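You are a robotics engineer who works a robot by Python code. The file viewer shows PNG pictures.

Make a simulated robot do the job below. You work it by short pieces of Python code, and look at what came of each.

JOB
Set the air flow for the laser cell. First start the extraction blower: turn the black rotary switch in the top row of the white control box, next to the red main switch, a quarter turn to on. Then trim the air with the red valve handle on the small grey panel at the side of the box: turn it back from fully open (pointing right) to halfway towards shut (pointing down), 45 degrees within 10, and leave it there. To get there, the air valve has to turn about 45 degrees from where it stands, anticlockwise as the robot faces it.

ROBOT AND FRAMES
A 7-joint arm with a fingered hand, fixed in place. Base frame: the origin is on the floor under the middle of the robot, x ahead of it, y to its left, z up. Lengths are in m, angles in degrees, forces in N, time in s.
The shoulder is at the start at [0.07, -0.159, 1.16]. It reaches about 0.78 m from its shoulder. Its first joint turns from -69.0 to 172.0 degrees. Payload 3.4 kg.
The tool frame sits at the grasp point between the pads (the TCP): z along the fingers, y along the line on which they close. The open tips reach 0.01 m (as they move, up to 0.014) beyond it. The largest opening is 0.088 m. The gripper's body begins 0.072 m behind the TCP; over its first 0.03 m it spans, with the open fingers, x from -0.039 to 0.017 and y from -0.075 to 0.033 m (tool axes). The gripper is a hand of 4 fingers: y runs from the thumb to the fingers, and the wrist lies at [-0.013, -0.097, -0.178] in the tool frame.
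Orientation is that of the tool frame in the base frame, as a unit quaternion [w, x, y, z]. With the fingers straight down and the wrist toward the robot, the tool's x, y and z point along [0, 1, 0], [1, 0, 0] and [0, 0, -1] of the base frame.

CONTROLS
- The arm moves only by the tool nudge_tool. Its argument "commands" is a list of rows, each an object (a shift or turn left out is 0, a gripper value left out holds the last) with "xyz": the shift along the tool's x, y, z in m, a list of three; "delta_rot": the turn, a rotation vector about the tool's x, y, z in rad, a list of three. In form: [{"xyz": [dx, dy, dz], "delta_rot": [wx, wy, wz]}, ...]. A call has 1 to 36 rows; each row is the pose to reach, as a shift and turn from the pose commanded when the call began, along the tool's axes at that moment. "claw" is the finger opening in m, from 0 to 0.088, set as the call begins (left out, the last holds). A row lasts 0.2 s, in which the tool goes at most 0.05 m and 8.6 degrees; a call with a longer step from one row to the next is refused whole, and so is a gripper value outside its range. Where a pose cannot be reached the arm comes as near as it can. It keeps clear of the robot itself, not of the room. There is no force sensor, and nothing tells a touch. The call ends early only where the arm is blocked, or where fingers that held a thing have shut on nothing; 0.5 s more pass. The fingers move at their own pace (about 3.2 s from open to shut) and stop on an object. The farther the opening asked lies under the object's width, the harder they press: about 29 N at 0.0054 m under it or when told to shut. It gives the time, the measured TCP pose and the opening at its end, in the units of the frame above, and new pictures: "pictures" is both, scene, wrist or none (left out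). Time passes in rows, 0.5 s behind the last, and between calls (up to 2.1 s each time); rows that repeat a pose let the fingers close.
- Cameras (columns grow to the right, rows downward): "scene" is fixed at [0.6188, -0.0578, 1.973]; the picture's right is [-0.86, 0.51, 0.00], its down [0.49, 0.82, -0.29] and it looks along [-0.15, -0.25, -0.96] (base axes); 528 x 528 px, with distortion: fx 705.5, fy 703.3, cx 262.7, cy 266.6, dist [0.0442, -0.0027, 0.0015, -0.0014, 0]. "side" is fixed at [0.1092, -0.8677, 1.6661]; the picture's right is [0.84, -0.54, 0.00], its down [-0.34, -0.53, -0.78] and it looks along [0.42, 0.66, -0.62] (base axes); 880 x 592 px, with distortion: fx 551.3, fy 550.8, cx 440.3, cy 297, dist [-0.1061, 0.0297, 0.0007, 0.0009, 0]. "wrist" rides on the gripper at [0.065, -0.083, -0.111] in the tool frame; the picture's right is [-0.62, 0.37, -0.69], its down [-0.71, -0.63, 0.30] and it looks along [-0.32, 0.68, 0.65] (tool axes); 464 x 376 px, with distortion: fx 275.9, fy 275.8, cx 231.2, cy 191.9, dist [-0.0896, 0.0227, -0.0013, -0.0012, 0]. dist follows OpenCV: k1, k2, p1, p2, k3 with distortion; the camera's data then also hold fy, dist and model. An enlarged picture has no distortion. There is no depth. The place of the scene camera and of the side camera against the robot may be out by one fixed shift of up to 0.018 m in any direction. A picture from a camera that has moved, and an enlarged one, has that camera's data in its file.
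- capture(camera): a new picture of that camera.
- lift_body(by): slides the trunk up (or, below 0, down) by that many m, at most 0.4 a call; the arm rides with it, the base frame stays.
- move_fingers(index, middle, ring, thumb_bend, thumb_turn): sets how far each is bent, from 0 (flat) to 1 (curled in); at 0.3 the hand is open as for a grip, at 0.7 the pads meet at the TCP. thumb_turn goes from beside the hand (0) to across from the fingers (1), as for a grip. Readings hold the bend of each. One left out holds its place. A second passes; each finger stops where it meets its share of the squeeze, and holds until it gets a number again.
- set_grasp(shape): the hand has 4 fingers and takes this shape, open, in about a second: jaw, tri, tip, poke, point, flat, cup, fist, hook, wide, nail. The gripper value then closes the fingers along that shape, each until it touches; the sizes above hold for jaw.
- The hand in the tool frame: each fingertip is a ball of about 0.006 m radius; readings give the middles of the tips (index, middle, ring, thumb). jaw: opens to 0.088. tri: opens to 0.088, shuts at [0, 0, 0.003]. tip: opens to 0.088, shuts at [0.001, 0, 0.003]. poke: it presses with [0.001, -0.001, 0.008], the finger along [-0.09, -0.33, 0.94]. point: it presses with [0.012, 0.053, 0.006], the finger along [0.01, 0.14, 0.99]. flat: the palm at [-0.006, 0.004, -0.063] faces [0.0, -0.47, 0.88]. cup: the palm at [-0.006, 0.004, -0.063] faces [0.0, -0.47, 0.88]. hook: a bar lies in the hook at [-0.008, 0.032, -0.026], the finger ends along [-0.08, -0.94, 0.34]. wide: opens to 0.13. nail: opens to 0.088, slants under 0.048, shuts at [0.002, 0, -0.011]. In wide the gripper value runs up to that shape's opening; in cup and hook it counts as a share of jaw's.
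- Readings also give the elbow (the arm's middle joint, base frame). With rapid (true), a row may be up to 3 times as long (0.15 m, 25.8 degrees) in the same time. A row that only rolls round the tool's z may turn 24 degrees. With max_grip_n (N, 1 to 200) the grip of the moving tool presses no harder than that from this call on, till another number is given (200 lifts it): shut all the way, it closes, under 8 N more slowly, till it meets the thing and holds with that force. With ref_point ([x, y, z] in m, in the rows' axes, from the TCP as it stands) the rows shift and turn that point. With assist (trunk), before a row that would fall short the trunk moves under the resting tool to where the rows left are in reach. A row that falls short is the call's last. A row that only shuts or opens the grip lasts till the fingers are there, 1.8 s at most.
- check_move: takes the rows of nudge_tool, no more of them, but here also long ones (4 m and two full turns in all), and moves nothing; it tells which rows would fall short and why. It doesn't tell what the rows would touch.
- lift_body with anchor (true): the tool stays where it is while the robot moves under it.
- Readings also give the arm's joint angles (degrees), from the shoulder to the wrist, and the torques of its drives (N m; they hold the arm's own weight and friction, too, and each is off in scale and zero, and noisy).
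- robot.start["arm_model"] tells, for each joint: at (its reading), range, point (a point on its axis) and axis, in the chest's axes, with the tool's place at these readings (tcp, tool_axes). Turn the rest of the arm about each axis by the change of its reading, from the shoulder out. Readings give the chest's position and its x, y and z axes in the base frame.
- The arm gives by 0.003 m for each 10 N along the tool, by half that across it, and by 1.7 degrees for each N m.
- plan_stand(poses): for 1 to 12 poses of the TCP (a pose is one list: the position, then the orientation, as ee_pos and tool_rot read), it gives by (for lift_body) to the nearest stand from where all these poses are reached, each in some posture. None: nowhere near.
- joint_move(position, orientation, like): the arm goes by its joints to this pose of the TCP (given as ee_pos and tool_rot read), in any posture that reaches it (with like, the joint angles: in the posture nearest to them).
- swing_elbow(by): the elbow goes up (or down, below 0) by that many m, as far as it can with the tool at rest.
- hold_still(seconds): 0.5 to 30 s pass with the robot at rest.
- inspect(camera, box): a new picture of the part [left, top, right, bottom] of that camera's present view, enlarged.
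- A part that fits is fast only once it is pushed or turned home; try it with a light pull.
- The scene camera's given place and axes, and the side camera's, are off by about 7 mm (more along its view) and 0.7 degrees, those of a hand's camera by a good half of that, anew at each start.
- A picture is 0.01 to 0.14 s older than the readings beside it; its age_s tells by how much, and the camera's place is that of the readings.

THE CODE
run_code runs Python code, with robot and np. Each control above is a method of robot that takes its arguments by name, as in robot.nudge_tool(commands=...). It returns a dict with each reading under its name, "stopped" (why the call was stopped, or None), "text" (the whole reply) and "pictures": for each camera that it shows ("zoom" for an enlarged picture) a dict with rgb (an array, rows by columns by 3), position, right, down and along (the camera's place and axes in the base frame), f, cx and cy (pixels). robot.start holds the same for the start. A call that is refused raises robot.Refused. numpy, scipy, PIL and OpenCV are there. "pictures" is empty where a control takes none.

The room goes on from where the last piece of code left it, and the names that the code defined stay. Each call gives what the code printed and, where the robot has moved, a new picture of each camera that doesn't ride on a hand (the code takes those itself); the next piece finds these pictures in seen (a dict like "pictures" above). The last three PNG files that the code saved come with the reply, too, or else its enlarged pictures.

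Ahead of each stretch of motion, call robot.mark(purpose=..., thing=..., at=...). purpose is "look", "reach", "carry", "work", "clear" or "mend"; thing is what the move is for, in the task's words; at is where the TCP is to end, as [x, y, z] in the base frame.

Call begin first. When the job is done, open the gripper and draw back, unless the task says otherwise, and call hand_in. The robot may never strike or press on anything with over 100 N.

Request:
begin()

```text
The code runs in /workdir/runs/start0.
t: 0.0
ee_pos: [0.3849, 0.0971, 1.2631]
tool_rot: [-0.001, 0.708, 0.706, 0.001]
finger_gap: 0.0876
shape: jaw
bend: [0.3, 0.3, 0.3, 0.3, 0.97]
fingertips: [[0.0048, 0.0489, 0.0015], [-0.009, 0.0499, 0.0031], [-0.0223, 0.0504, -0.0007], [0.0001, -0.05, 0.001]]
joint angles: [158.2, 11.8, 72.3, 94.6, -59.8, -78.5, 74.9]
joint torques: [6.51, 2.99, 3.13, -3.58, -0.34, 0.06, -0.09]
elbow: [0.1825, -0.187, 1.4173]
trunk travel left (down, up): [-0.783, 0.057]
chest position: [0.0004, 0.0, 1.1591]
chest axes: [[1.0, 0.0002, -0.0002], [-0.0002, 1.0, 0.0005], [0.0002, -0.0005, 1.0]]
at 0 s; pictures: scene, side
```

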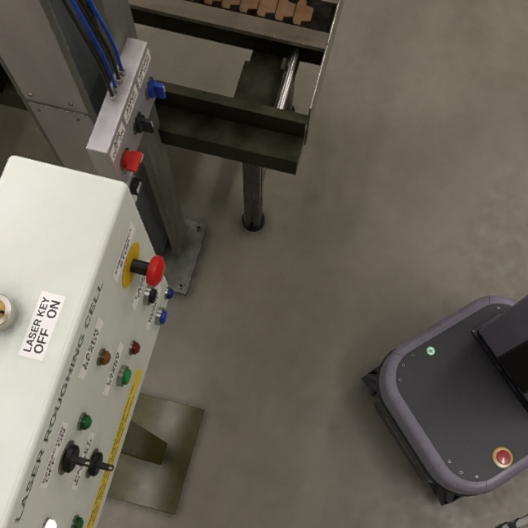

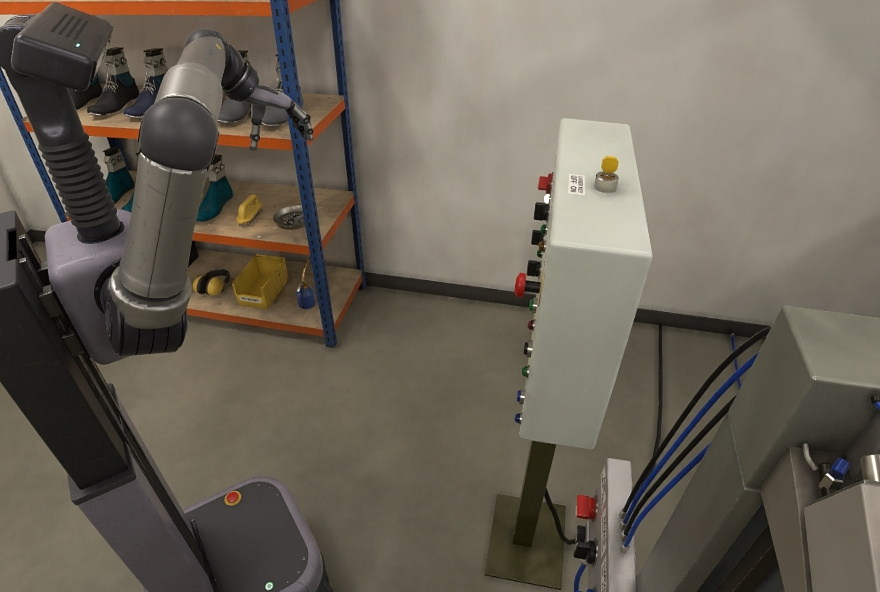

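```python
import cv2, json
from PIL import Image
print(robot.start.keys())
print(robot.start['arm_model'])
print(robot.start['text'])
for k,p in robot.start['pictures'].items():
    print(k,{a:b for a,b in p.items() if a!='rgb'})
w=robot.capture(camera='wrist')
p=w['pictures']['wrist']
print({a:b for a,b in p.items() if a!='rgb'})
Image.fromarray(p['rgb']).resize((928,752),Image.LANCZOS).save('w0.png')
z=robot.inspect(camera='side',box=[480,140,630,290]); Image.fromarray(z['pictures']['zoom']['rgb']).save('z1.png')
print({a:b for a,b in z['pictures']['zoom'].items() if a!='rgb'})
z=robot.inspect(camera='side',box=[530,450,670,590]); Image.fromarray(z['pictures']['zoom']['rgb']).save('z2.png')
```

```text
dict_keys(['stopped', 'text', 't', 'ee_pos', 'tool_rot', 'finger_gap', 'shape', 'bend', 'fingertips', 'joint angles', 'joint torques', 'elbow', 'trunk travel left (down, up)', 'chest position', 'chest axes', 'pictures', 'arm_model'])
{'at': [158.24, 11.78, 72.3, 94.56, -59.77, -78.5, 74.93], 'range': [[-66.0, 170.0], [-23.0, 147.0], [-147.0, 147.0], [2.0, 144.0], [-164.0, 164.0], [-115.0, 115.0], [-172.0, 172.0]], 'point': [[0.0697, -0.0915, 0.0003], [0.0697, -0.1582, 0.0004], [0.1002, -0.1753, 0.0767], [0.1813, -0.1885, 0.2567], [0.2228, -0.1037, 0.2823], [0.2873, 0.0843, 0.2813], [0.3204, 0.0843, 0.2373]], 'axis': [[0.0, -1.0, 0.0005], [0.9288, -0.0002, -0.3705], [0.3627, -0.2036, 0.9094], [-0.8619, 0.2979, 0.4104], [0.3246, 0.9459, -0.005], [0.7706, -0.2613, 0.5812], [0.6021, -0.0001, -0.7984]], 'slides': [False, False, False, False, False, False, False], 'tcp': [0.3843, 0.0969, 0.1035], 'tool_axes': [[0.0011, 1.0, 0.0007], [1.0, -0.0011, 0.0004], [0.0004, 0.0007, -1.0]]}
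t: 0.0
ee_pos: [0.3849, 0.0971, 1.2631]
tool_rot: [-0.001, 0.708, 0.706, 0.001]
finger_gap: 0.0876
shape: jaw
bend: [0.3, 0.3, 0.3, 0.3, 0.97]
fingertips: [[0.0048, 0.0489, 0.0015], [-0.009, 0.0499, 0.0031], [-0.0223, 0.0504, -0.0007], [0.0001, -0.05, 0.001]]
joint angles: [158.2, 11.8, 72.3, 94.6, -59.8, -78.5, 74.9]
joint torques: [6.51, 2.99, 3.13, -3.58, -0.34, 0.06, -0.09]
elbow: [0.1825, -0.187, 1.4173]
trunk travel left (down, up): [-0.783, 0.057]
chest position: [0.0004, 0.0, 1.1591]
chest axes: [[1.0, 0.0002, -0.0002], [-0.0002, 1.0, 0.0005], [0.0002, -0.0005, 1.0]]
scene {'position': array([ 0.6188, -0.0578,  1.973 ]), 'right': array([-0.8608,  0.509 ,  0.    ]), 'down': array([ 0.4864,  0.8227, -0.2943]), 'along': array([-0.1498, -0.2534, -0.9557]), 'f': 705.5, 'cx': 262.7, 'cy': 266.6, 'fy': 703.3, 'dist': array([ 0.0442, -0.0027,  0.0015, -0.0014,  0.    ]), 'model': 'radial', 'age_s': 0.089}
wrist {'position': array([0.3021, 0.1605, 1.3746]), 'right': array([ 0.3677, -0.6209,  0.6923]), 'down': array([-0.6302, -0.7138, -0.3055]), 'along': array([ 0.6838, -0.3239, -0.6538]), 'f': 275.9, 'cx': 231.2, 'cy': 191.9, 'fy': 275.8, 'dist': array([-0.0896,  0.0227, -0.0013, -0.0012,  0.    ]), 'model': 'radial', 'age_s': 0.041}
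side {'position': array([ 0.1092, -0.8677,  1.6661]), 'right': array([ 0.8441, -0.5362,  0.    ]), 'down': array([-0.335 , -0.5273, -0.7809]), 'along': array([ 0.4187,  0.6591, -0.6247]), 'f': 551.3, 'cx': 440.3, 'cy': 297.0, 'fy': 550.8, 'dist': array([-0.1061,  0.0297,  0.0007,  0.0009,  0.    ]), 'model': 'radial', 'age_s': 0.074}
{'position': array([0.3021, 0.1605, 1.3746]), 'right': array([ 0.3677, -0.6209,  0.6923]), 'down': array([-0.6302, -0.7138, -0.3055]), 'along': array([ 0.6838, -0.3239, -0.6538]), 'f': 275.9, 'cx': 231.2, 'cy': 191.9, 'fy': 275.8, 'dist': array([-0.0896,  0.0227, -0.0013, -0.0012,  0.    ]), 'model': 'radial', 'age_s': 0.041}
{'position': array([ 0.1092, -0.8677,  1.6661]), 'right': array([ 0.8441, -0.5362,  0.    ]), 'down': array([-0.335 , -0.5273, -0.7809]), 'along': array([ 0.4187,  0.6591, -0.6247]), 'f': 2107.6, 'cx': -6.0, 'cy': 613.4, 'age_s': 0.074}
at 0 s; pictures: w0.png, z1.png, z2.png
```

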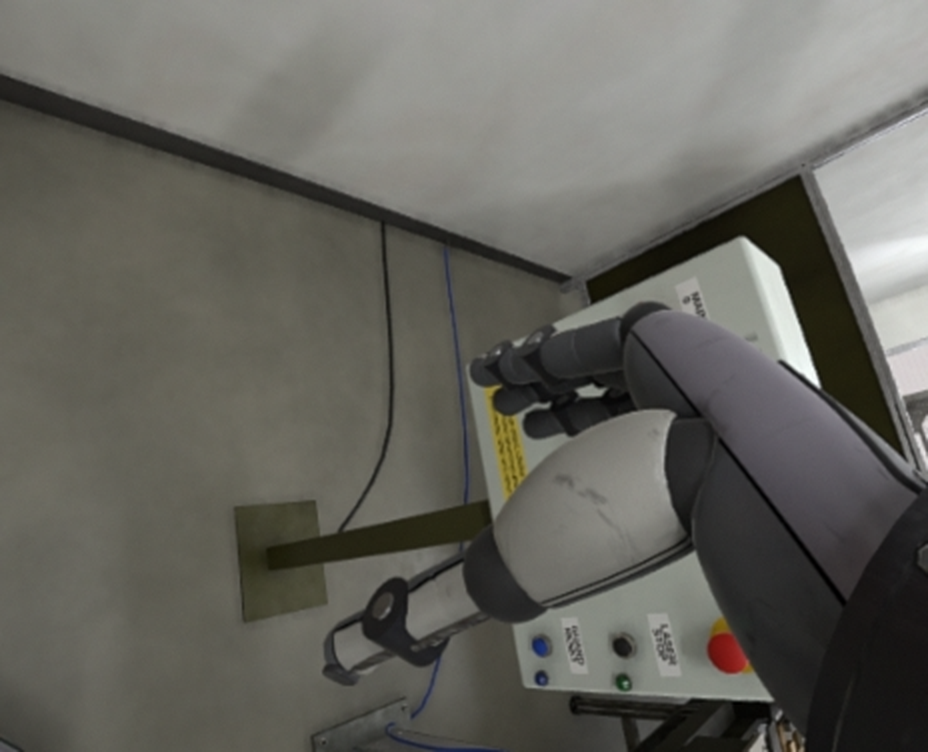

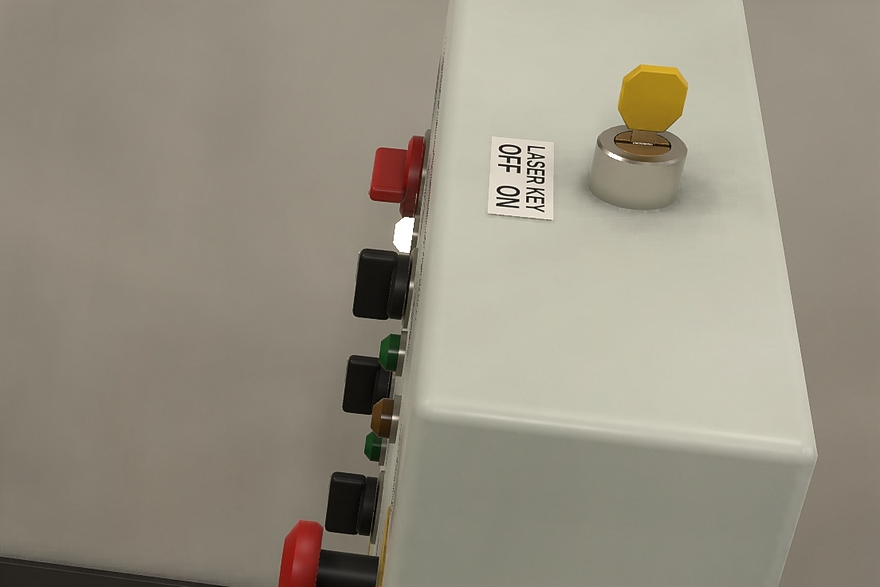

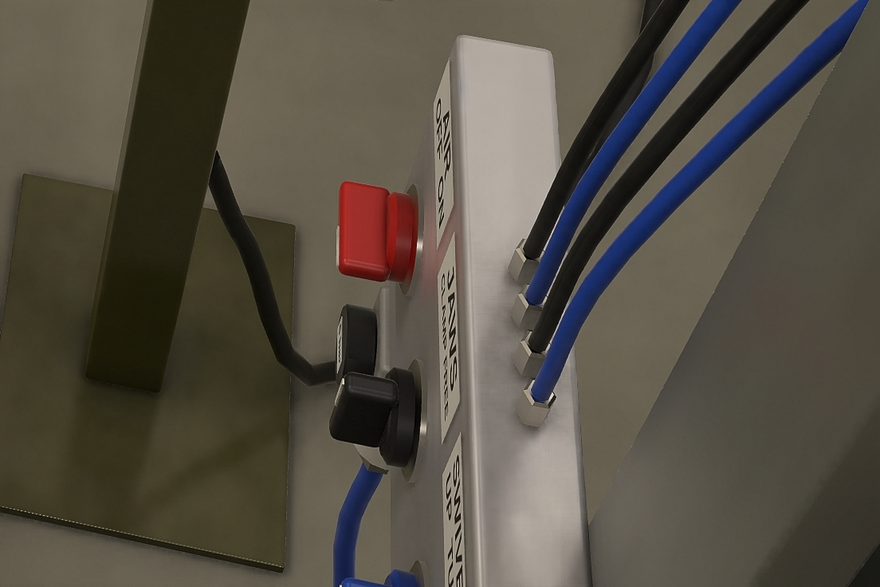

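```python
Z={}
def zoom(name,cam,box):
    z=robot.inspect(camera=cam,box=box)['pictures']['zoom']; Z[name]=z
    Image.fromarray(z['rgb']).save(name+'.png'); print(name,z['rgb'].shape,z['f'],z['cx'],z['cy']); return z
zoom('side_sw','side',[480,140,630,290]); zoom('side_v','side',[530,450,670,590])
zoom('sc_sw','scene',[20,400,148,528]); zoom('sc_v','scene',[80,100,180,200]); zoom('sc_mid','scene',[40,220,220,400])
```

```text
side_sw (587, 880, 3) 2107.6 -6.0 613.4
side_v (587, 880, 3) 2129.9 -198.7 -597.8
sc_sw (528, 528, 3) 2927.2 998.7 -550.1
sc_v (528, 528, 3) 3719.7 960.8 879.1
sc_mid (528, 528, 3) 2067.4 650.8 136.9
at 0 s; pictures: sc_sw.png, sc_v.png, sc_mid.png
```

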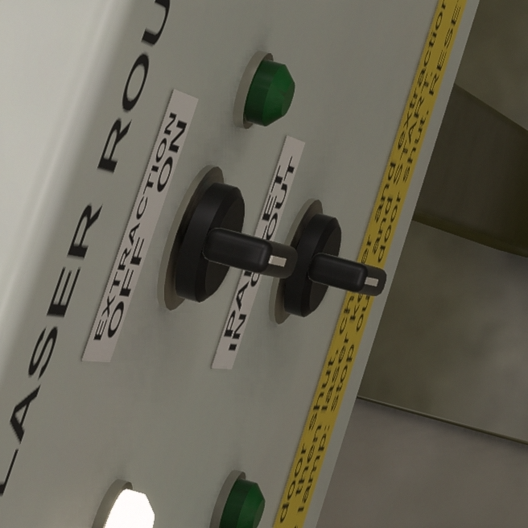

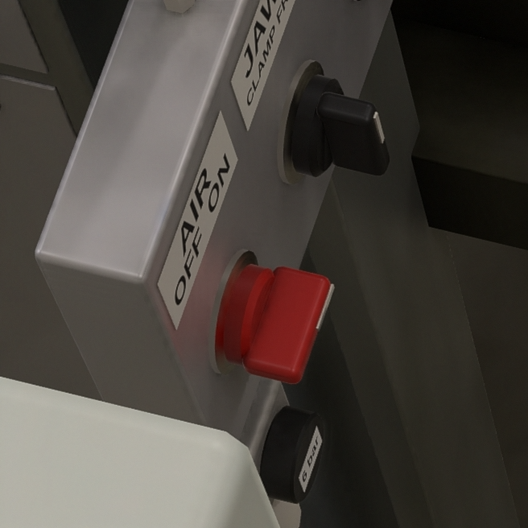

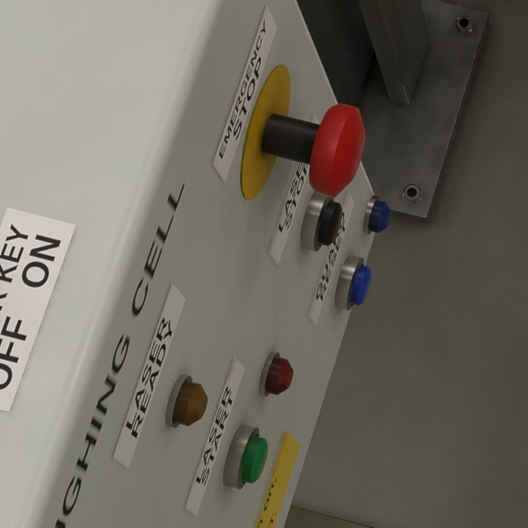

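```python
def ray(p,u,v):
    if 'dist' in p and p.get('dist') is not None:
        K=np.array([[p['f'],0,p['cx']],[0,p.get('fy',p['f']),p['cy']],[0,0,1]])
        x,y=cv2.undistortPoints(np.array([[[u,v]]],float),K,np.array(p['dist']))[0,0]
    else:
        x,y=(u-p['cx'])/p['f'],(v-p['cy'])/p['f']
    d=p['along']+x*p['right']+y*p['down']; return np.array(p['position']),d/np.linalg.norm(d)
def tri(*rs):
    A=np.zeros((3,3));b=np.zeros(3)
    for o,d in rs:
        M=np.eye(3)-np.outer(d,d);A+=M;b+=M@o
    X=np.linalg.solve(A,b)
    return X,[round(float(np.linalg.norm(np.cross(X-o,d))),4) for o,d in rs]
def proj(p,X):
    X=np.atleast_2d(X)-p['position']
    c=np.stack([X@p['right'],X@p['down'],X@p['along']],1)
    K=np.array([[p['f'],0,p['cx']],[0,p.get('fy',p['f']),p['cy']],[0,0,1]])
    d=np.array(p['dist']) if p.get('dist') is not None else np.zeros(5)
    return cv2.projectPoints(c,np.zeros(3),np.zeros(3),K,d)[0][:,0]
np.set_printoptions(precision=4,suppress=True)
SC=robot.start['pictures']['scene'];SD=robot.start['pictures']['side']
print('switch top front',tri(ray(Z['sc_sw'],268,256),ray(Z['side_sw'],360,252)))
print('pallet top front',tri(ray(Z['sc_sw'],364,279),ray(Z['side_sw'],349,358)))
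print('green lamp',tri(ray(Z['sc_sw'],294,94),ray(Z['side_sw'],378,352)))
print('amber lamp',tri(ray(Z['sc_mid'],207,405),ray(Z['side_sw'],371,417)))
print('valve mark right',tri(ray(Z['sc_v'],333,285),ray(Z['side_v'],337,266)))
print('valve mark centre',tri(ray(Z['sc_v'],318,329),ray(Z['side_v'],338,227)))
print('panel corner front',tri(ray(Z['sc_v'],146,282),ray(Z['side_v'],458,37)))
print('panel corner back',tri(ray(Z['sc_v'],37,254),ray(Z['side_v'],550,51)))
print('box corner',tri(ray(SC,127,184),ray(SD,553,249)))
print('box corner back',tri(ray(SC,11,156),ray(SD,652,256)))
print('estop',tri(ray(SC,163,271),ray(SD,515,285)))
zoom('side_sw2','side',[510,170,570,230]); zoom('side_v2','side',[560,480,620,540]); zoom('sc_v2','scene',[110,140,154,184])
```

```text
switch top front (array([ 0.7723, -0.1767,  1.1484]), [0.0057, 0.0057])
pallet top front (array([ 0.7697, -0.1708,  1.0826]), [0.0015, 0.0015])
green lamp (array([ 0.7525, -0.218 ,  1.1178]), [0.0051, 0.0051])
amber lamp (array([ 0.6987, -0.2727,  1.1286]), [0.0042, 0.0042])
valve mark right (array([ 0.5186, -0.6147,  0.8935]), [0.0034, 0.0034])
valve mark centre (array([ 0.5299, -0.6031,  0.8942]), [0.0033, 0.0033])
panel corner front (array([ 0.5743, -0.5994,  0.9803]), [0.002, 0.002])
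panel corner back (array([ 0.5978, -0.6228,  0.9818]), [0.0021, 0.0021])
box corner (array([ 0.5851, -0.4129,  1.2408]), [0.0008, 0.0008])
box corner back (array([ 0.6814, -0.5056,  1.248 ]), [0.0004, 0.0004])
estop (array([ 0.5932, -0.3383,  1.1264]), [0.004, 0.004])
side_sw2 (587, 880, 3) 5278.2 -522.4 1231.2
side_v2 (587, 880, 3) 5008.7 -952.3 -1689.7
sc_v2 (528, 528, 3) 8456.9 1825.4 1519.5
at 0 s; pictures: side_sw2.png, side_v2.png, sc_v2.png
```

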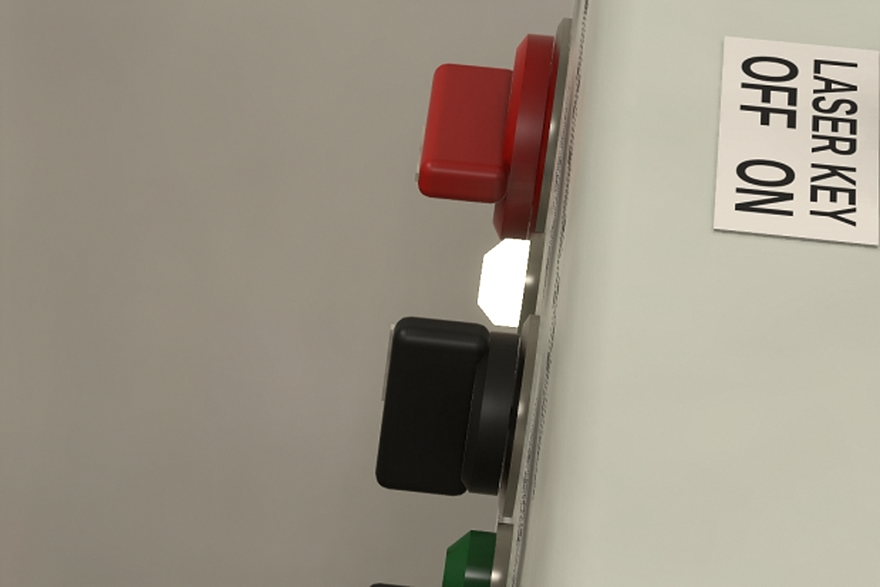

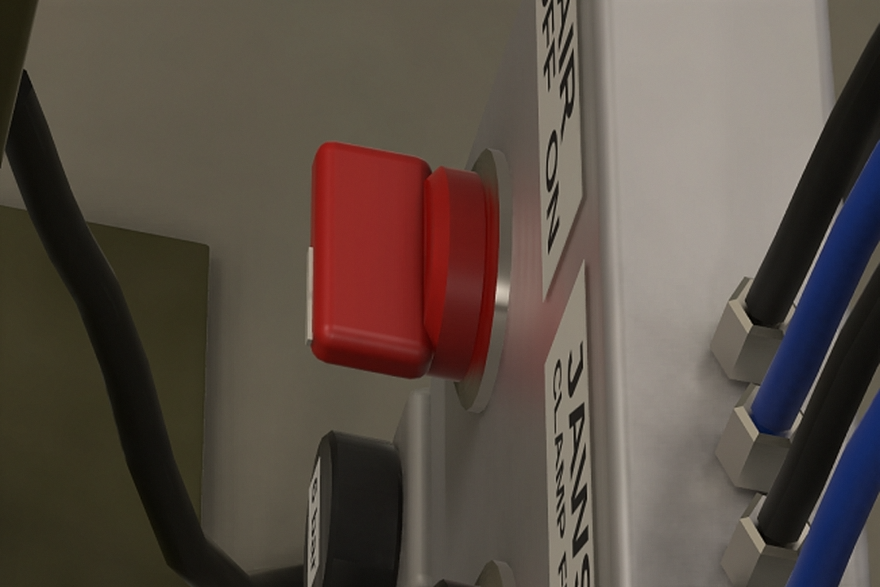

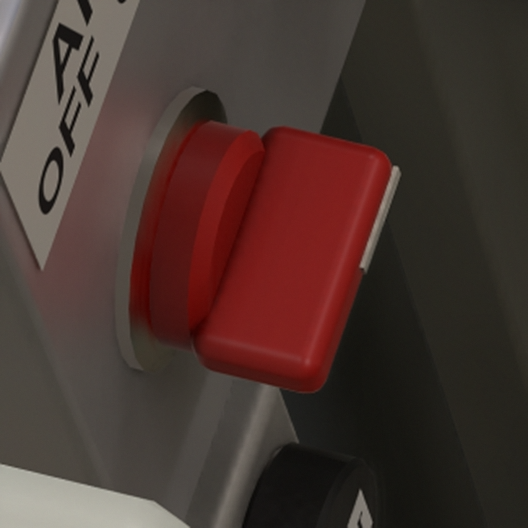

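```python
from scipy.spatial.transform import Rotation as Ro, Slerp
from scipy.optimize import least_squares
def q2R(q): return Ro.from_quat([q[1],q[2],q[3],q[0]]).as_matrix()
def R2q(R):
    q=Ro.from_matrix(R).as_quat(); return [float(q[3]),float(q[0]),float(q[1]),float(q[2])]
AM=robot.start['arm_model']
def fk(q,chest_z=1.1591):
    R=np.eye(3);t=np.zeros(3);pts=[]
    for i in range(7):
        a=np.array(AM['axis'][i]);a/=np.linalg.norm(a);p=np.array(AM['point'][i])
        pts.append(R@p+t)
        Ri=Ro.from_rotvec(a*np.radians(q[i]-AM['at'][i])).as_matrix()
        t=R@(p-Ri@p)+t;R=R@Ri
    off=np.array([0.0004,0,chest_z])
    return R@np.array(AM['tcp'])+t+off,R@np.array(AM['tool_axes']).T,np.array(pts)+off
lo=np.array(AM['range'])[:,0];hi=np.array(AM['range'])[:,1]
def ik(P,R,q0,cz=1.1591,w=1e-5):
    def f(q):
        p,Rr,_=fk(q,cz)
        return np.r_[p-P,0.2*Ro.from_matrix(Rr@R.T).as_rotvec(),w*(q-q0)]
    s=least_squares(f,np.clip(q0,lo+1e-3,hi-1e-3),bounds=(lo,hi),max_nfev=100)
    return s.x,np.linalg.norm(s.fun[:6])
yaw=np.radians(-44)
n=np.array([np.cos(yaw),np.sin(yaw),0]);up=np.array([0,0,1.]);rt=np.cross(n,up)
def Rtool(a,n=n):
    # a: clockwise angle of tool y from up, as the robot faces the panel
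    rt=np.cross(n,up); y=np.cos(np.radians(a))*up+np.sin(np.radians(a))*rt
    return np.stack([np.cross(y,n),y,n],1)
SW=np.array([0.779,-0.181,1.128]);VV=np.array([0.537,-0.610,0.894])
for nm,ps in dict(sw_a=[(SW,-90),(SW,-45),(SW,0),(SW,10)],sw_b=[(SW,90),(SW,135),(SW,180)],v_a=[(VV,0),(VV,-50)],v_b=[(VV,180),(VV,130)],both=[(SW,-90),(SW,-45),(SW,0),(SW,10),(VV,0),(VV,-50)]).items():
    print(nm,robot.plan_stand(poses=[list(map(float,P))+R2q(Rtool(a)) for P,a in ps])['text'])
q0=np.array(robot.start['joint angles'])
print(fk(q0))
rng=np.random.default_rng(0)
for P,a in [(SW,-90),(SW,0)]:
    print(a)
    for k in range(12):
        q,e=ik(P,Rtool(a),rng.uniform(lo,hi),w=1e-6)
        if e<0.003: print(q.round(0),round(e,4),fk(q)[2][3])
zoom('side_hand','side',[220,70,340,170])
```

```text
sw_a by: None
sw_b by: None
v_a by: -0.3
v_b by: -0.2
both by: None
(array([0.3848, 0.0967, 1.2623]), array([[ 0.0005,  1.    , -0.    ],
       [ 1.    , -0.0005, -0.0001],
       [-0.0001, -0.    , -1.    ]]), array([[ 0.0701, -0.0915,  1.1594],
       [ 0.0701, -0.1582,  1.1595],
       [ 0.1007, -0.1753,  1.2358],
       [ 0.1819, -0.1886,  1.4157],
       [ 0.2234, -0.1038,  1.4413],
       [ 0.2879,  0.0842,  1.4401],
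       [ 0.3209,  0.0842,  1.3961]]))
-90
[  92.   29.   82.   64.   -1.   42. -172.] 0.0 [ 0.3282 -0.2698  1.1654]
[ 67.  22. 132.  64. -13.  39. 152.] 0.0 [ 0.3231 -0.243   1.0705]
[ 113.   19.   39.   64.   10.   40. -141.] 0.0 [ 0.3286 -0.2298  1.2438]
[  92.   29.   82.   64.   -1.   42. -172.] 0.0 [ 0.3282 -0.2698  1.1655]
[ 120.    4.   13.   64.   16.   37. -117.] 0.0 [ 0.3263 -0.1733  1.2744]
[ 120.    5.   14.   64.   16.   37. -118.] 0.0 [ 0.3265 -0.1753  1.2738]
[ 116.   14.   30.   64.   12.   39. -132.] 0.0 [ 0.328  -0.2111  1.2583]
[ 61.  16. 146.  64. 164. -37. -40.] 0.0 [ 0.3209 -0.2203  1.0483]
[ 80.  28. 105.  64.  -7.  41. 172.] 0.0 [ 0.3263 -0.2672  1.12  ]
0
side_hand (587, 880, 3) 3016.1 1342.3 1289.2
at 0 s; pictures: scene, side, side_hand.png
```

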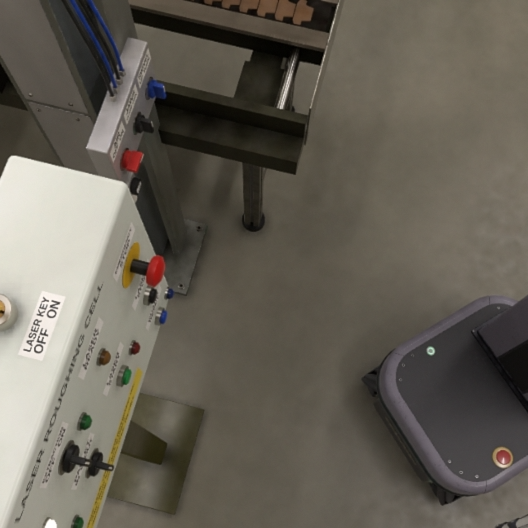

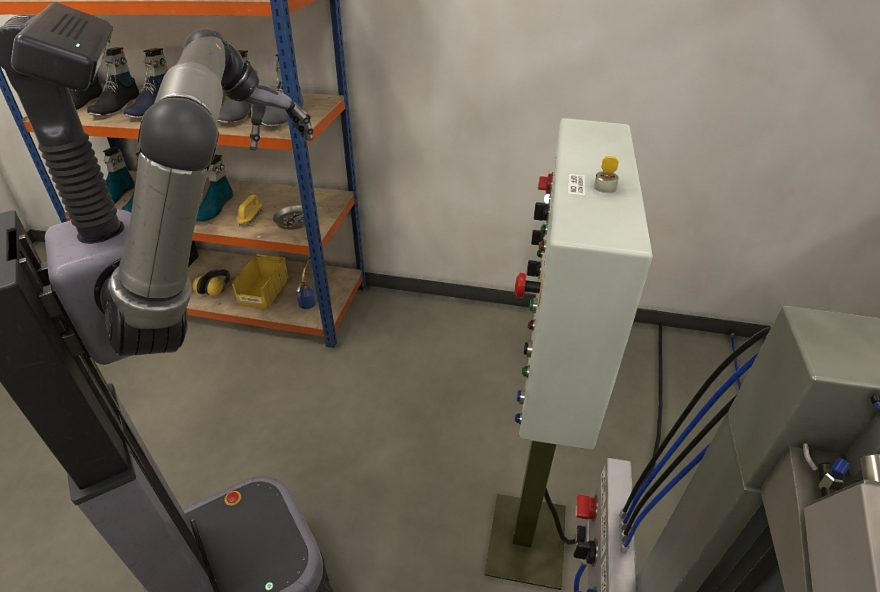

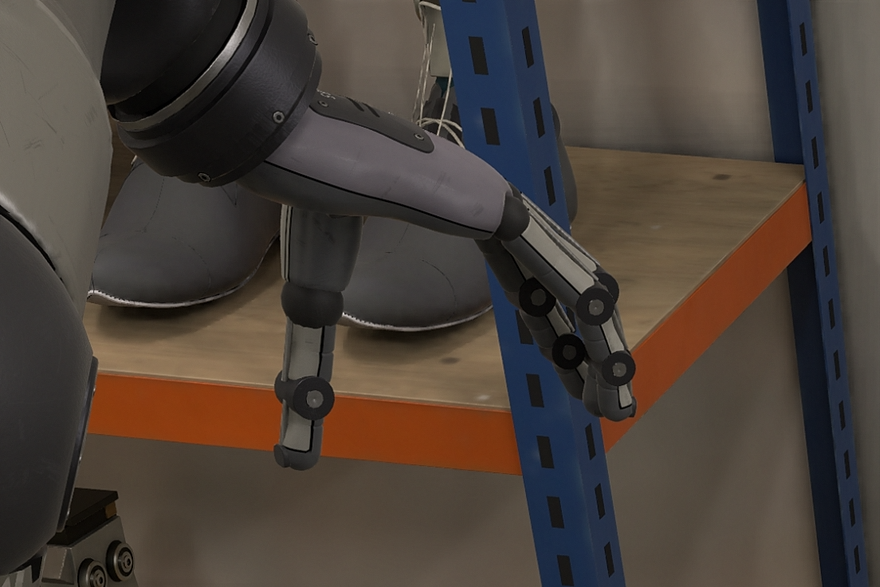

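```python
def Lean(b,g=0): return Ro.from_euler('y',b,degrees=True).as_matrix()@Ro.from_euler('x',g,degrees=True).as_matrix()
cur=dict(P=np.array(robot.start['ee_pos']),R=q2R(robot.start['tool_rot']))
def rows(poses,P0=None,R0=None):
    P0=cur['P'] if P0 is None else P0;R0=cur['R'] if R0 is None else R0
    return [dict(xyz=(R0.T@(P-P0)).tolist(),delta_rot=Ro.from_matrix(R0.T@R).as_rotvec().tolist()) for P,R in poses]
def line(P0,R0,P1,R1,N,ease=True):
    sl=Slerp([0,1],Ro.from_matrix([R0,R1]));out=[]
    for k in range(1,N+1):
        s=k/N
        if ease: s=0.5*s+0.5*(3*s*s-2*s**3)
        out.append((P0+(P1-P0)*s,sl(min(s,1)).as_matrix()))
    return out
for b,g in [(15,0),(20,0),(25,0),(20,10)]:
    L=Lean(b,g)
    pre=SW-0.09*n
    path=line(cur['P'],cur['R'],pre,Rtool(-90)@L,12)+[(SW-0.045*n,Rtool(-90)@L)]+[(SW,Rtool(a)@L) for a in range(-90,11,10)]
    q=q0.copy();print('lean',b,g,np.degrees(Ro.from_matrix(cur['R'].T@Rtool(-90)@L).magnitude()))
    for i,(P,R) in enumerate(path):
        q,e=ik(P,R,q)
        if i%3==0 or i==len(path)-1: print(i,q.round(0),round(e,4),fk(q)[2][3])
    print(robot.check_move(commands=rows(path))['text'])
```

```text
lean 15 0 86.38586074446535
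0 [157.  12.  71.  95. -63. -78.  71.] 0.0 [ 0.187  -0.1893  1.4133]
3 [153.  12.  62.  97. -79. -72.  56.] 0.0 [ 0.2103 -0.1932  1.4007]
6 [ 146.   12.   48.   97. -103.  -59.   44.] 0.0 [ 0.2419 -0.1963  1.3788]
9 [ 136.   12.   36.   90. -131.  -47.   41.] 0.0 [ 0.2799 -0.2006  1.3419]
12 [ 125.   14.   30.   74. -146.  -34.   40.] 0.0 [ 0.309  -0.2104  1.2983]
15 [ 119.  -17.  -24.   65. -164.  -31.  130.] 0.005 [ 0.3191 -0.0851  1.2678]
18 [ 113.  -13.  -17.   63. -157.  -55.  141.] 0.0 [ 0.3338 -0.1046  1.2413]
21 [ 100.   -9.  -10.   45. -147.  -70.  150.] 0.0 [ 0.3478 -0.1199  1.182 ]
23 [  82.   -7.   -3.   11. -143.  -70.  149.] 0.0037 [ 0.3417 -0.1269  1.0935]
would fall short: row 16, 17, 18, 19, 20 (row 16: joint 5 at its end (1 is at the shoulder); short by 0.002 m and 7.0 degrees; the last pose is in reach with the trunk moved by -0.05 m; with assist the robot looks for a place from which the rows are in reach)
fingertips at the last pose, as now bent (base frame): [[0.777, -0.184, 1.178], [0.772, -0.197, 1.177], [0.762, -0.208, 1.174], [0.786, -0.176, 1.08]]
lean 20 0 82.32733896878007
0 [157.  12.  71.  95. -63. -78.  71.] 0.0 [ 0.1872 -0.1901  1.4131]
3 [152.  13.  62.  96. -78. -71.  55.] 0.0 [ 0.2117 -0.1972  1.3993]
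6 [ 145.   14.   49.   96. -100.  -58.   42.] 0.0 [ 0.2437 -0.204   1.3759]
9 [ 135.   14.   38.   89. -126.  -45.   37.] 0.0 [ 0.2795 -0.2094  1.34  ]
12 [ 125.   15.   32.   72. -137.  -31.   33.] 0.0 [ 0.3077 -0.2155  1.2986]
15 [ 120.   15.   27.   64. -164.  -30.   74.] 0.0085 [ 0.3197 -0.2157  1.2755]
18 [ 111.  -20.  -32.   65. -155.  -50.  159.] 0.0 [ 0.3291 -0.0771  1.2331]
21 [ 101.  -14.  -25.   50. -141.  -67.  162.] 0.0 [ 0.3442 -0.1006  1.1851]
23 [  85.   -9.  -19.   20. -133.  -70.  160.] 0.0 [ 0.3452 -0.126   1.1105]
would fall short: row 16, 17, 18, 19, 20, 21, 22, 23 (row 16: joint 5 at its end (1 is at the shoulder); short by 0.002 m and 3.0 degrees; another posture of the arm reaches the last pose; with assist the robot looks for a place from which the rows are in reach)
fingertips at the last pose, as now bent (base frame): [[0.777, -0.184, 1.178], [0.772, -0.197, 1.177], [0.764, -0.208, 1.174], [0.786, -0.176, 1.08]]
lean 25 0 78.35752576498551
0 [157.  12.  71.  95. -63. -78.  71.] 0.0 [ 0.1875 -0.1908  1.4129]
3 [152.  14.  62.  96. -77. -71.  55.] 0.0 [ 0.2131 -0.2012  1.3977]
6 [144.  15.  50.  95. -98. -58.  40.] 0.0 [ 0.2456 -0.2113  1.3727]
9 [ 135.   16.   40.   87. -120.  -43.   32.] 0.0 [ 0.2797 -0.2174  1.3373]
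12 [ 125.   16.   35.   70. -126.  -29.   23.] 0.0 [ 0.3072 -0.2199  1.2975]
15 [ 105.   31.   66.   65. -164.  -30.   38.] 0.0002 [ 0.3178 -0.2802  1.2127]
18 [  61.   25.  147.   62. -164.  -12.  -12.] 0.0441 [ 0.3079 -0.2641  1.0529]
21 [ 57.  16. 142.  53. -95.  38. -67.] 0.0 [ 0.312  -0.2188  1.0294]
23 [  65.    6.  136.   29. -104.   58.  -37.] 0.0 [ 0.3327 -0.1702  1.0596]
would fall short: row 17, 18, 19, 20, 21, 22, 23, 24 (row 17: joint 5 at its end (1 is at the shoulder); short by 0.001 m and 10.0 degrees; another posture of the arm reaches the last pose; with assist the robot looks for a place from which the rows are in reach)
fingertips at the last pose, as now bent (base frame): [[0.777, -0.183, 1.178], [0.773, -0.197, 1.177], [0.766, -0.209, 1.175], [0.786, -0.176, 1.08]]
lean 20 10 79.37729624211885
0 [157.  12.  71.  94. -62. -78.  71.] 0.0 [ 0.1879 -0.1887  1.413 ]
3 [151.  11.  62.  93. -76. -74.  54.] 0.0 [ 0.2154 -0.1884  1.3983]
6 [144.  10.  49.  90. -95. -64.  39.] 0.0 [ 0.2508 -0.1848  1.3733]
9 [ 134.    8.   38.   82. -114.  -51.   31.] 0.0 [ 0.2874 -0.1796  1.3367]
12 [ 123.    8.   32.   65. -121.  -39.   22.] 0.0 [ 0.3167 -0.1834  1.2922]
15 [ 115.   17.   40.   60. -149.  -37.   49.] 0.0 [ 0.3265 -0.2204  1.2569]
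18 [ 119.    4.   12.   65. -164.  -48.  117.] 0.0 [ 0.3283 -0.1715  1.2702]
21 [ 110.    2.   12.   58. -164.  -66.  143.] 0.0 [ 0.3427 -0.1626  1.2284]
23 [ 101.    1.   17.   45. -163.  -74.  155.] 0.0 [ 0.3502 -0.155   1.1843]
every row is in reach
fingertips at the last pose, as now bent (base frame): [[0.785, -0.187, 1.177], [0.78, -0.2, 1.176], [0.772, -0.212, 1.174], [0.778, -0.172, 1.08]]
at 0 s; pictures: scene, side
```

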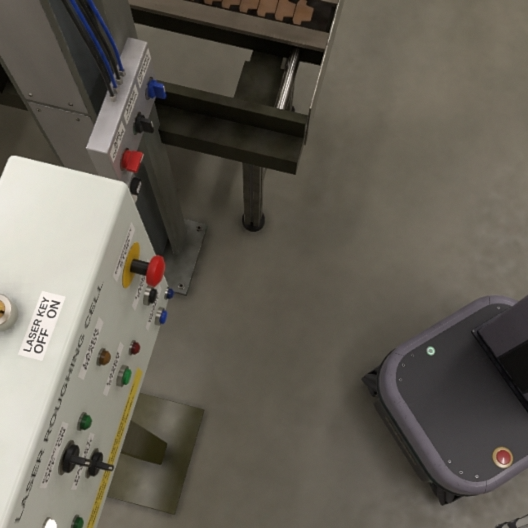

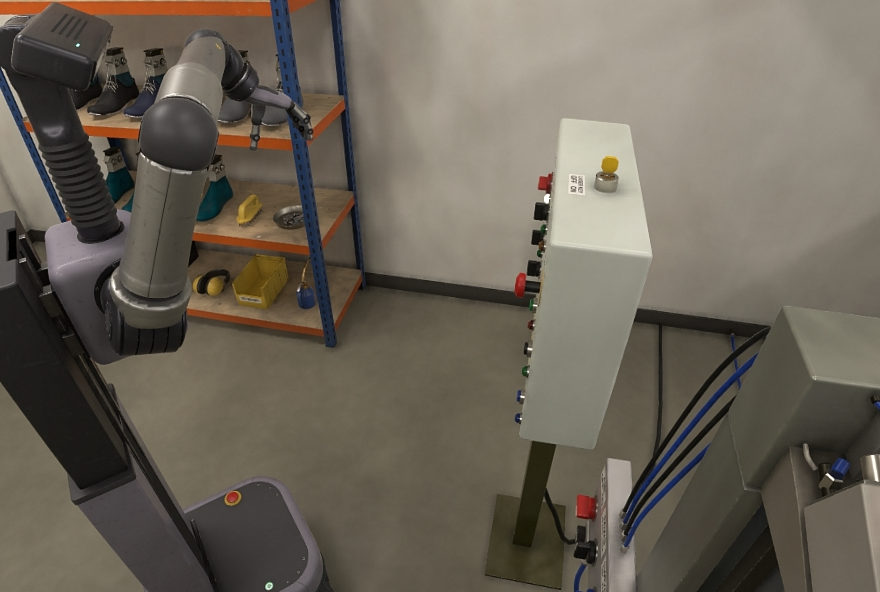

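```python
import time
AX=np.array(AM['axis']);AX/=np.linalg.norm(AX,axis=1)[:,None];PT=np.array(AM['point']);AT=np.array(AM['at']);TA=np.array(AM['tool_axes']).T;TC=np.array(AM['tcp'])
def rod(a,t):
    K=np.array([[0,-a[2],a[1]],[a[2],0,-a[0]],[-a[1],a[0],0]]);return np.eye(3)+np.sin(t)*K+(1-np.cos(t))*K@K
def fkj(q,cz):
    R=np.eye(3);t=np.array([0.0004,0,cz]);pts=[];ax=[]
    for i in range(7):
        pts.append(R@PT[i]+t);ax.append(R@AX[i]);Ri=rod(AX[i],np.radians(q[i]-AT[i]));t=R@(PT[i]-Ri@PT[i])+t;R=R@Ri
    p=R@TC+t;pts=np.array(pts);ax=np.array(ax)
    return p,R@TA,pts,np.vstack([np.cross(ax,p-pts).T,0.2*ax.T])
def dls(P,R,q,cz,it=25,lim=True):
    q=q.copy()
    for _ in range(it):
        p,Rr,pts,J=fkj(q,cz);e=np.r_[P-p,0.2*Ro.from_matrix(R@Rr.T).as_rotvec()]
        if np.linalg.norm(e)<1e-4:break
        dq=np.degrees(J.T@np.linalg.solve(J@J.T+1e-5*np.eye(6),e));m=np.abs(dq).max()
        if m>8:dq*=8/m
        q+=dq
        if lim:q=np.clip(q,lo,hi)
    return q,np.linalg.norm(e),pts
for dz in [0,-0.08,-0.14,-0.2]:
  for b,g in [(10,0),(15,0),(20,0),(25,0),(15,6),(20,6)]:
    L=Lean(b,g);cz=1.1591+dz
    path=line(cur['P']+[0,0,dz],cur['R'],SW-0.09*n,Rtool(-90)@L,12)+[(SW-0.045*n,Rtool(-90)@L)]+[(SW,Rtool(a)@L) for a in range(-90,11,5)]
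    q=q0.copy();Q=[];E=[]
    for P,R in path:
        q,e,_=dls(P,R,q,cz,lim=False);Q.append(q);E.append(e)
    Q=np.array(Q)
    print(dz,b,g,'min',Q.min(0).round(0),'max',Q.max(0).round(0),'err',round(max(E),4))
```

```text
0 10 0 min [  78.   -6.   26.    5. -200.  -78.   45.] max [157.  21.  71.  98. -63. -30. 139.] err 0.0116
0 15 0 min [  80.    0.   28.   15. -210.  -78.   37.] max [157.  25.  71.  97. -63. -26. 142.] err 0.0051
0 20 0 min [  79.    5.   29.   20. -221.  -78.   26.] max [157.  30.  73.  97. -63. -22. 145.] err 0.0
0 25 0 min [  77.   11.   32.   29. -233.  -78.   10.] max [157.  34.  83.  96. -63. -21. 146.] err 0.0001
0 15 6 min [  87.    7.   27.   32. -196.  -78.   29.] max [157.  20.  71.  95. -63. -30. 138.] err 0.0001
0 20 6 min [  86.   10.   31.   38. -206.  -78.   17.] max [157.  25.  71.  95. -63. -29. 139.] err 0.0
-0.08 10 0 min [  88.   -1.   31.   15. -204.  -79.   23.] max [157.  25.  71.  94. -63. -26. 131.] err 0.0
-0.08 15 0 min [  89.    9.   34.   31. -213.  -78.    9.] max [157.  28.  74.  94. -63. -24. 131.] err 0.0001
-0.08 20 0 min [  87.   12.   38.   38. -222.  -78.   -6.] max [157.  32.  81.  94. -63. -24. 132.] err 0.0
-0.08 25 0 min [  84.   12.   43.   42. -232.  -78.  -20.] max [157.  34.  90.  94. -62. -23. 134.] err 0.0001
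-0.08 15 6 min [  96.   11.   35.   42. -197.  -79.    4.] max [157.  23.  71.  94. -62. -31. 129.] err 0.0001
-0.08 20 6 min [  94.   12.   39.   47. -205.  -79.   -9.] max [157.  27.  71.  94. -62. -29. 130.] err 0.0
-0.14 10 0 min [  94.    3.   37.   23. -204.  -79.   -2.] max [157.  25.  71.  93. -62. -25. 124.] err 0.0
-0.14 15 0 min [  94.   11.   42.   34. -212.  -79.  -17.] max [157.  28.  77.  93. -62. -25. 125.] err 0.0001
-0.14 20 0 min [  92.   12.   46.   41. -220.  -79.  -29.] max [157.  31.  84.  93. -62. -24. 127.] err 0.0
-0.14 25 0 min [  89.   12.   49.   33. -230.  -79.  -40.] max [157.  33.  93.  93. -62. -22. 128.] err 0.0001
-0.14 15 6 min [ 102.   10.   41.   41. -194.  -79.  -17.] max [157.  22.  71.  93. -62. -30. 124.] err 0.0001
-0.14 20 6 min [ 100.    9.   44.   34. -202.  -79.  -29.] max [157.  26.  71.  93. -62. -29. 126.] err 0.0
-0.2 10 0 min [  98.   -4.   44.    8. -202.  -80.  -30.] max [157.  22.  71.  93. -62. -25. 123.] err 0.0009
-0.2 15 0 min [ 100.    9.   47.   29. -208.  -80.  -43.] max [157.  25.  77.  93. -62. -24. 122.] err 0.0001
-0.2 20 0 min [  84.  -18.   -2.  -35. -101.  -79. -113.] max [157.  16.  87.  93.  49.  42.  70.] err 0.0043
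-0.2 25 0 min [  89.  -17.   43.  -36.  -95.  -79. -203.] max [157.  15.  91.  93. 123.  -5.  70.] err 0.0182
-0.2 15 6 min [  87.  -18.    0.  -31. -122.  -80.  -58.] max [157.  11.  71.  92. -62.  -6. 115.] err 0.003
-0.2 20 6 min [  92.  -18.   52.  -33. -100.  -80.  -69.] max [157.  12.  78.  93. -16.  31.  70.] err 0.0168
at 0 s; pictures: none, as the robot has not moved
```

```python
def run(path,q,czs,lim=False):
    Q=[];E=[];EL=[]
    czs=np.broadcast_to(czs,(len(path),))
    for (P,R),cz in zip(path,czs):
        q,e,pts=dls(P,R,q,cz,lim=lim);Q.append(q);E.append(e);EL.append(pts[3])
    return np.array(Q),np.array(E),np.array(EL)
for b,g in [(15,8),(12,12),(15,15)]:
  L=Lean(b,g)
  path=line(cur['P'],cur['R'],SW-0.09*n,Rtool(-90)@L,12)+[(SW-0.045*n,Rtool(-90)@L)]+[(SW,Rtool(a)@L) for a in range(-90,6,5)]
  Q,E,EL=run(path,q0,1.1591)
  print('==',b,g)
  for i in [11,13,16,19,22,25,28,32]:print(i,Q[i].round(0),E[i].round(4),EL[i])
  print(robot.check_move(commands=rows(path))['text'].split('\n')[0])
  for dz in [-0.15,-0.25]:
    Lv=Lean(0,g)
    p2=line(SW,Rtool(5)@L,SW-0.12*n,Rtool(5)@L,4)+line(SW-0.12*n,Rtool(5)@L,VV-0.22*n,Rtool(0)@Lv,12)+line(VV-0.22*n,Rtool(0)@Lv,VV,Rtool(0)@Lv,6)+[(VV,Rtool(a)@Lv) for a in range(-10,-51,-10)]
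    cz=1.1591+np.r_[np.zeros(4),np.linspace(0,dz,12),np.ones(11)*dz]
    Q2,E2,EL2=run(p2,Q[-1],cz)
    print('dz',dz)
    for i in [3,7,11,15,18,21,24,26]:print(i,Q2[i].round(0),E2[i].round(4),EL2[i])
```

```text
== 15 8
11 [ 129.    6.   30.   78. -133.  -46.   37.] 0.0 [ 0.3039 -0.1748  1.3149]
13 [ 118.    8.   27.   55. -128.  -32.   26.] 0.0 [ 0.3278 -0.1831  1.2692]
16 [ 117.   13.   32.   61. -151.  -37.   53.] 0.0 [ 0.3271 -0.2044  1.264 ]
19 [ 114.   17.   37.   63. -167.  -45.   73.] 0.0 [ 0.3291 -0.2213  1.2491]
22 [ 110.   18.   41.   63. -178.  -53.   89.] 0.0 [ 0.333  -0.2288  1.23  ]
25 [ 105.   18.   45.   60. -185.  -62.  103.] 0.0 [ 0.3384 -0.227   1.2084]
28 [  99.   16.   48.   55. -189.  -69.  116.] 0.0 [ 0.3441 -0.2164  1.1846]
32 [  91.   10.   53.   41. -192.  -75.  133.] 0.0 [ 0.3497 -0.1863  1.1488]
every row is in reach
dz -0.15
3 [  99.   14.   54.   75. -190. -100.  124.] 0.0 [ 0.3465 -0.203   1.1854]
7 [ 105.   35.   45.  105. -196. -114.  125.] 0.0 [ 0.3078 -0.3025  1.1607]
11 [ 117.   65.   20.  125. -215. -118.  128.] 0.0001 [ 0.1963 -0.4072  1.0976]
15 [ 156.   68.  -36.  128. -219. -117.  146.] 0.0001 [ 0.1277 -0.4238  1.0817]
18 [ 151.   77.  -18.  104. -220.  -94.  146.] 0.0 [ 0.12   -0.4329  1.0432]
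21 [ 110.   66.   17.   72. -211.  -80.  160.] 0.0 [ 0.192  -0.4112  1.024 ]
24 [ 121.   67.    2.   73. -223.  -73.  142.] 0.0 [ 0.1814 -0.4142  1.0431]
26 [ 129.   64.   -9.   75. -228.  -67.  131.] 0.0 [ 0.1802 -0.4112  1.0637]
dz -0.25
3 [  99.   14.   54.   75. -190. -100.  124.] 0.0 [ 0.3465 -0.203   1.1854]
7 [ 109.   37.   46.  107. -195. -112.  122.] 0.0001 [ 0.3009 -0.3084  1.1485]
11 [ 134.   75.   17.  132. -217. -107.  115.] 0.0 [ 0.1465 -0.4264  1.0363]
15 [ 124.  130.   48.  139. -235.  -60.  100.] 0.0 [-0.0547 -0.3869  0.8037]
18 [ 133.  113.   42.  114. -232.  -58.  111.] 0.0 [ 0.0195 -0.4239  0.8328]
21 [ 134.   83.   24.   82. -224.  -62.  138.] 0.0 [ 0.1208 -0.4345  0.9225]
24 [ 144.   93.   26.   82. -243.  -40.  116.] 0.0 [ 0.089  -0.4382  0.8918]
26 [ 144.   98.   33.   83. -253.  -24.  102.] 0.0 [ 0.0769 -0.4375  0.8781]
== 12 12
11 [ 128.    2.   28.   76. -130.  -50.   37.] 0.0 [ 0.3076 -0.1556  1.3101]
13 [ 117.    5.   25.   52. -127.  -37.   26.] 0.0 [ 0.332  -0.1682  1.2613]
16 [ 117.    8.   27.   58. -144.  -41.   52.] 0.0 [ 0.3311 -0.182   1.2614]
19 [ 115.   10.   31.   60. -157.  -48.   72.] 0.0 [ 0.3329 -0.1944  1.2529]
22 [ 111.   12.   34.   60. -167.  -55.   89.] 0.0 [ 0.3365 -0.2012  1.2388]
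25 [ 107.   12.   37.   58. -172.  -62.  103.] 0.0 [ 0.3411 -0.2016  1.2209]
28 [ 103.   11.   40.   53. -176.  -69.  116.] 0.0 [ 0.3459 -0.1955  1.1997]
32 [  96.    8.   44.   42. -178.  -75.  132.] 0.0 [ 0.3507 -0.1754  1.1665]
every row is in reach
dz -0.15
3 [ 105.    9.   47.   74. -175. -100.  127.] 0.0 [ 0.3453 -0.1821  1.2121]
7 [ 113.   29.   37.  106. -181. -114.  132.] 0.0 [ 0.3128 -0.2778  1.1952]
11 [ 126.   53.    8.  128. -199. -121.  139.] 0.0 [ 0.2246 -0.38    1.1415]
15 [ 149.   58.  -33.  130. -208. -118.  155.] 0.0 [ 0.1595 -0.4045  1.1116]
18 [ 143.   62.  -21.  107. -205.  -98.  157.] 0.0 [ 0.1637 -0.4105  1.091 ]
21 [ 118.   61.    3.   75. -203.  -79.  164.] 0.0 [ 0.2039 -0.4023  1.0492]
24 [ 124.   56.  -12.   77. -209.  -75.  148.] 0.0 [ 0.212  -0.3929  1.0717]
26 [ 126.   50.  -21.   78. -211.  -72.  138.] 0.0 [ 0.2231 -0.3802  1.0893]
dz -0.25
3 [ 105.    9.   47.   74. -175. -100.  127.] 0.0 [ 0.3453 -0.1821  1.2121]
7 [ 117.   30.   38.  108. -180. -112.  130.] 0.0 [ 0.3042 -0.2834  1.1841]
11 [ 145.   59.    3.  134. -199. -112.  130.] 0.0 [ 0.177  -0.3966  1.1045]
15 [ 181.   46.  -48.  141. -204. -103.  151.] 0.0 [ 0.0874 -0.3739  1.0891]
18 [ 173.   55.  -36.  116. -203.  -86.  151.] 0.0 [ 0.1109 -0.397   1.0522]
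21 [ 150.   65.   -9.   85. -206.  -68.  151.] 0.0001 [ 0.1514 -0.4137  0.9942]
24 [ 152.   56.  -23.   85. -213.  -64.  141.] 0.0 [ 0.1631 -0.3953  1.0285]
26 [ 151.   49.  -30.   85. -217.  -60.  134.] 0.0 [ 0.1759 -0.3776  1.05  ]
== 15 15
11 [ 126.    2.   30.   72. -123.  -51.   31.] 0.0 [ 0.31   -0.1533  1.3061]
13 [ 115.    4.   29.   47. -118.  -38.   16.] 0.0 [ 0.3353 -0.1637  1.253 ]
16 [ 116.    7.   28.   54. -135.  -39.   44.] 0.0 [ 0.3318 -0.1769  1.2608]
19 [ 116.   10.   30.   59. -150.  -45.   68.] 0.0 [ 0.3316 -0.1909  1.2577]
22 [ 113.   12.   33.   61. -161.  -51.   86.] 0.0 [ 0.3338 -0.2014  1.2471]
25 [ 110.   13.   36.   60. -169.  -59.  102.] 0.0 [ 0.3377 -0.206   1.2317]
28 [ 106.   13.   39.   57. -174.  -66.  116.] 0.0 [ 0.3424 -0.2041  1.2127]
32 [  99.   11.   44.   49. -178.  -73.  133.] 0.0 [ 0.3485 -0.1908  1.1827]
every row is in reach
dz -0.15
3 [ 107.   11.   46.   79. -174.  -97.  128.] 0.0 [ 0.3418 -0.1928  1.2234]
7 [ 115.   30.   37.  108. -180. -111.  133.] 0.0 [ 0.3066 -0.2845  1.2034]
11 [ 130.   55.    7.  130. -198. -117.  139.] 0.0 [ 0.2148 -0.3847  1.1468]
15 [ 153.   57.  -36.  132. -206. -115.  155.] 0.0 [ 0.1534 -0.4027  1.1207]
18 [ 148.   62.  -24.  109. -204.  -95.  156.] 0.0 [ 0.1581 -0.4098  1.0991]
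21 [ 123.   62.    1.   78. -203.  -76.  162.] 0.0 [ 0.1959 -0.4054  1.056 ]
24 [ 127.   56.  -12.   79. -208.  -72.  145.] 0.0 [ 0.2072 -0.3937  1.079 ]
26 [ 129.   50.  -21.   80. -209.  -69.  135.] 0.0 [ 0.2201 -0.3798  1.0959]
dz -0.25
3 [ 107.   11.   46.   79. -174.  -97.  128.] 0.0 [ 0.3418 -0.1928  1.2234]
7 [ 119.   32.   37.  110. -179. -109.  131.] 0.0001 [ 0.2973 -0.2902  1.1916]
11 [ 150.   61.    1.  136. -198. -108.  128.] 0.0 [ 0.1645 -0.4017  1.1046]
15 [ 184.   45.  -49.  142. -202.  -99.  150.] 0.0 [ 0.0756 -0.3705  1.0938]
18 [ 176.   54.  -37.  117. -201.  -82.  150.] 0.0 [ 0.1024 -0.3958  1.0563]
21 [ 154.   66.  -11.   86. -205.  -65.  149.] 0.0001 [ 0.1433 -0.4154  0.9965]
24 [ 155.   56.  -23.   86. -211.  -60.  138.] 0.0 [ 0.1573 -0.3957  1.0321]
26 [ 153.   49.  -29.   86. -214.  -57.  131.] 0.0 [ 0.1711 -0.3776  1.0535]
at 0 s; pictures: scene, side
```

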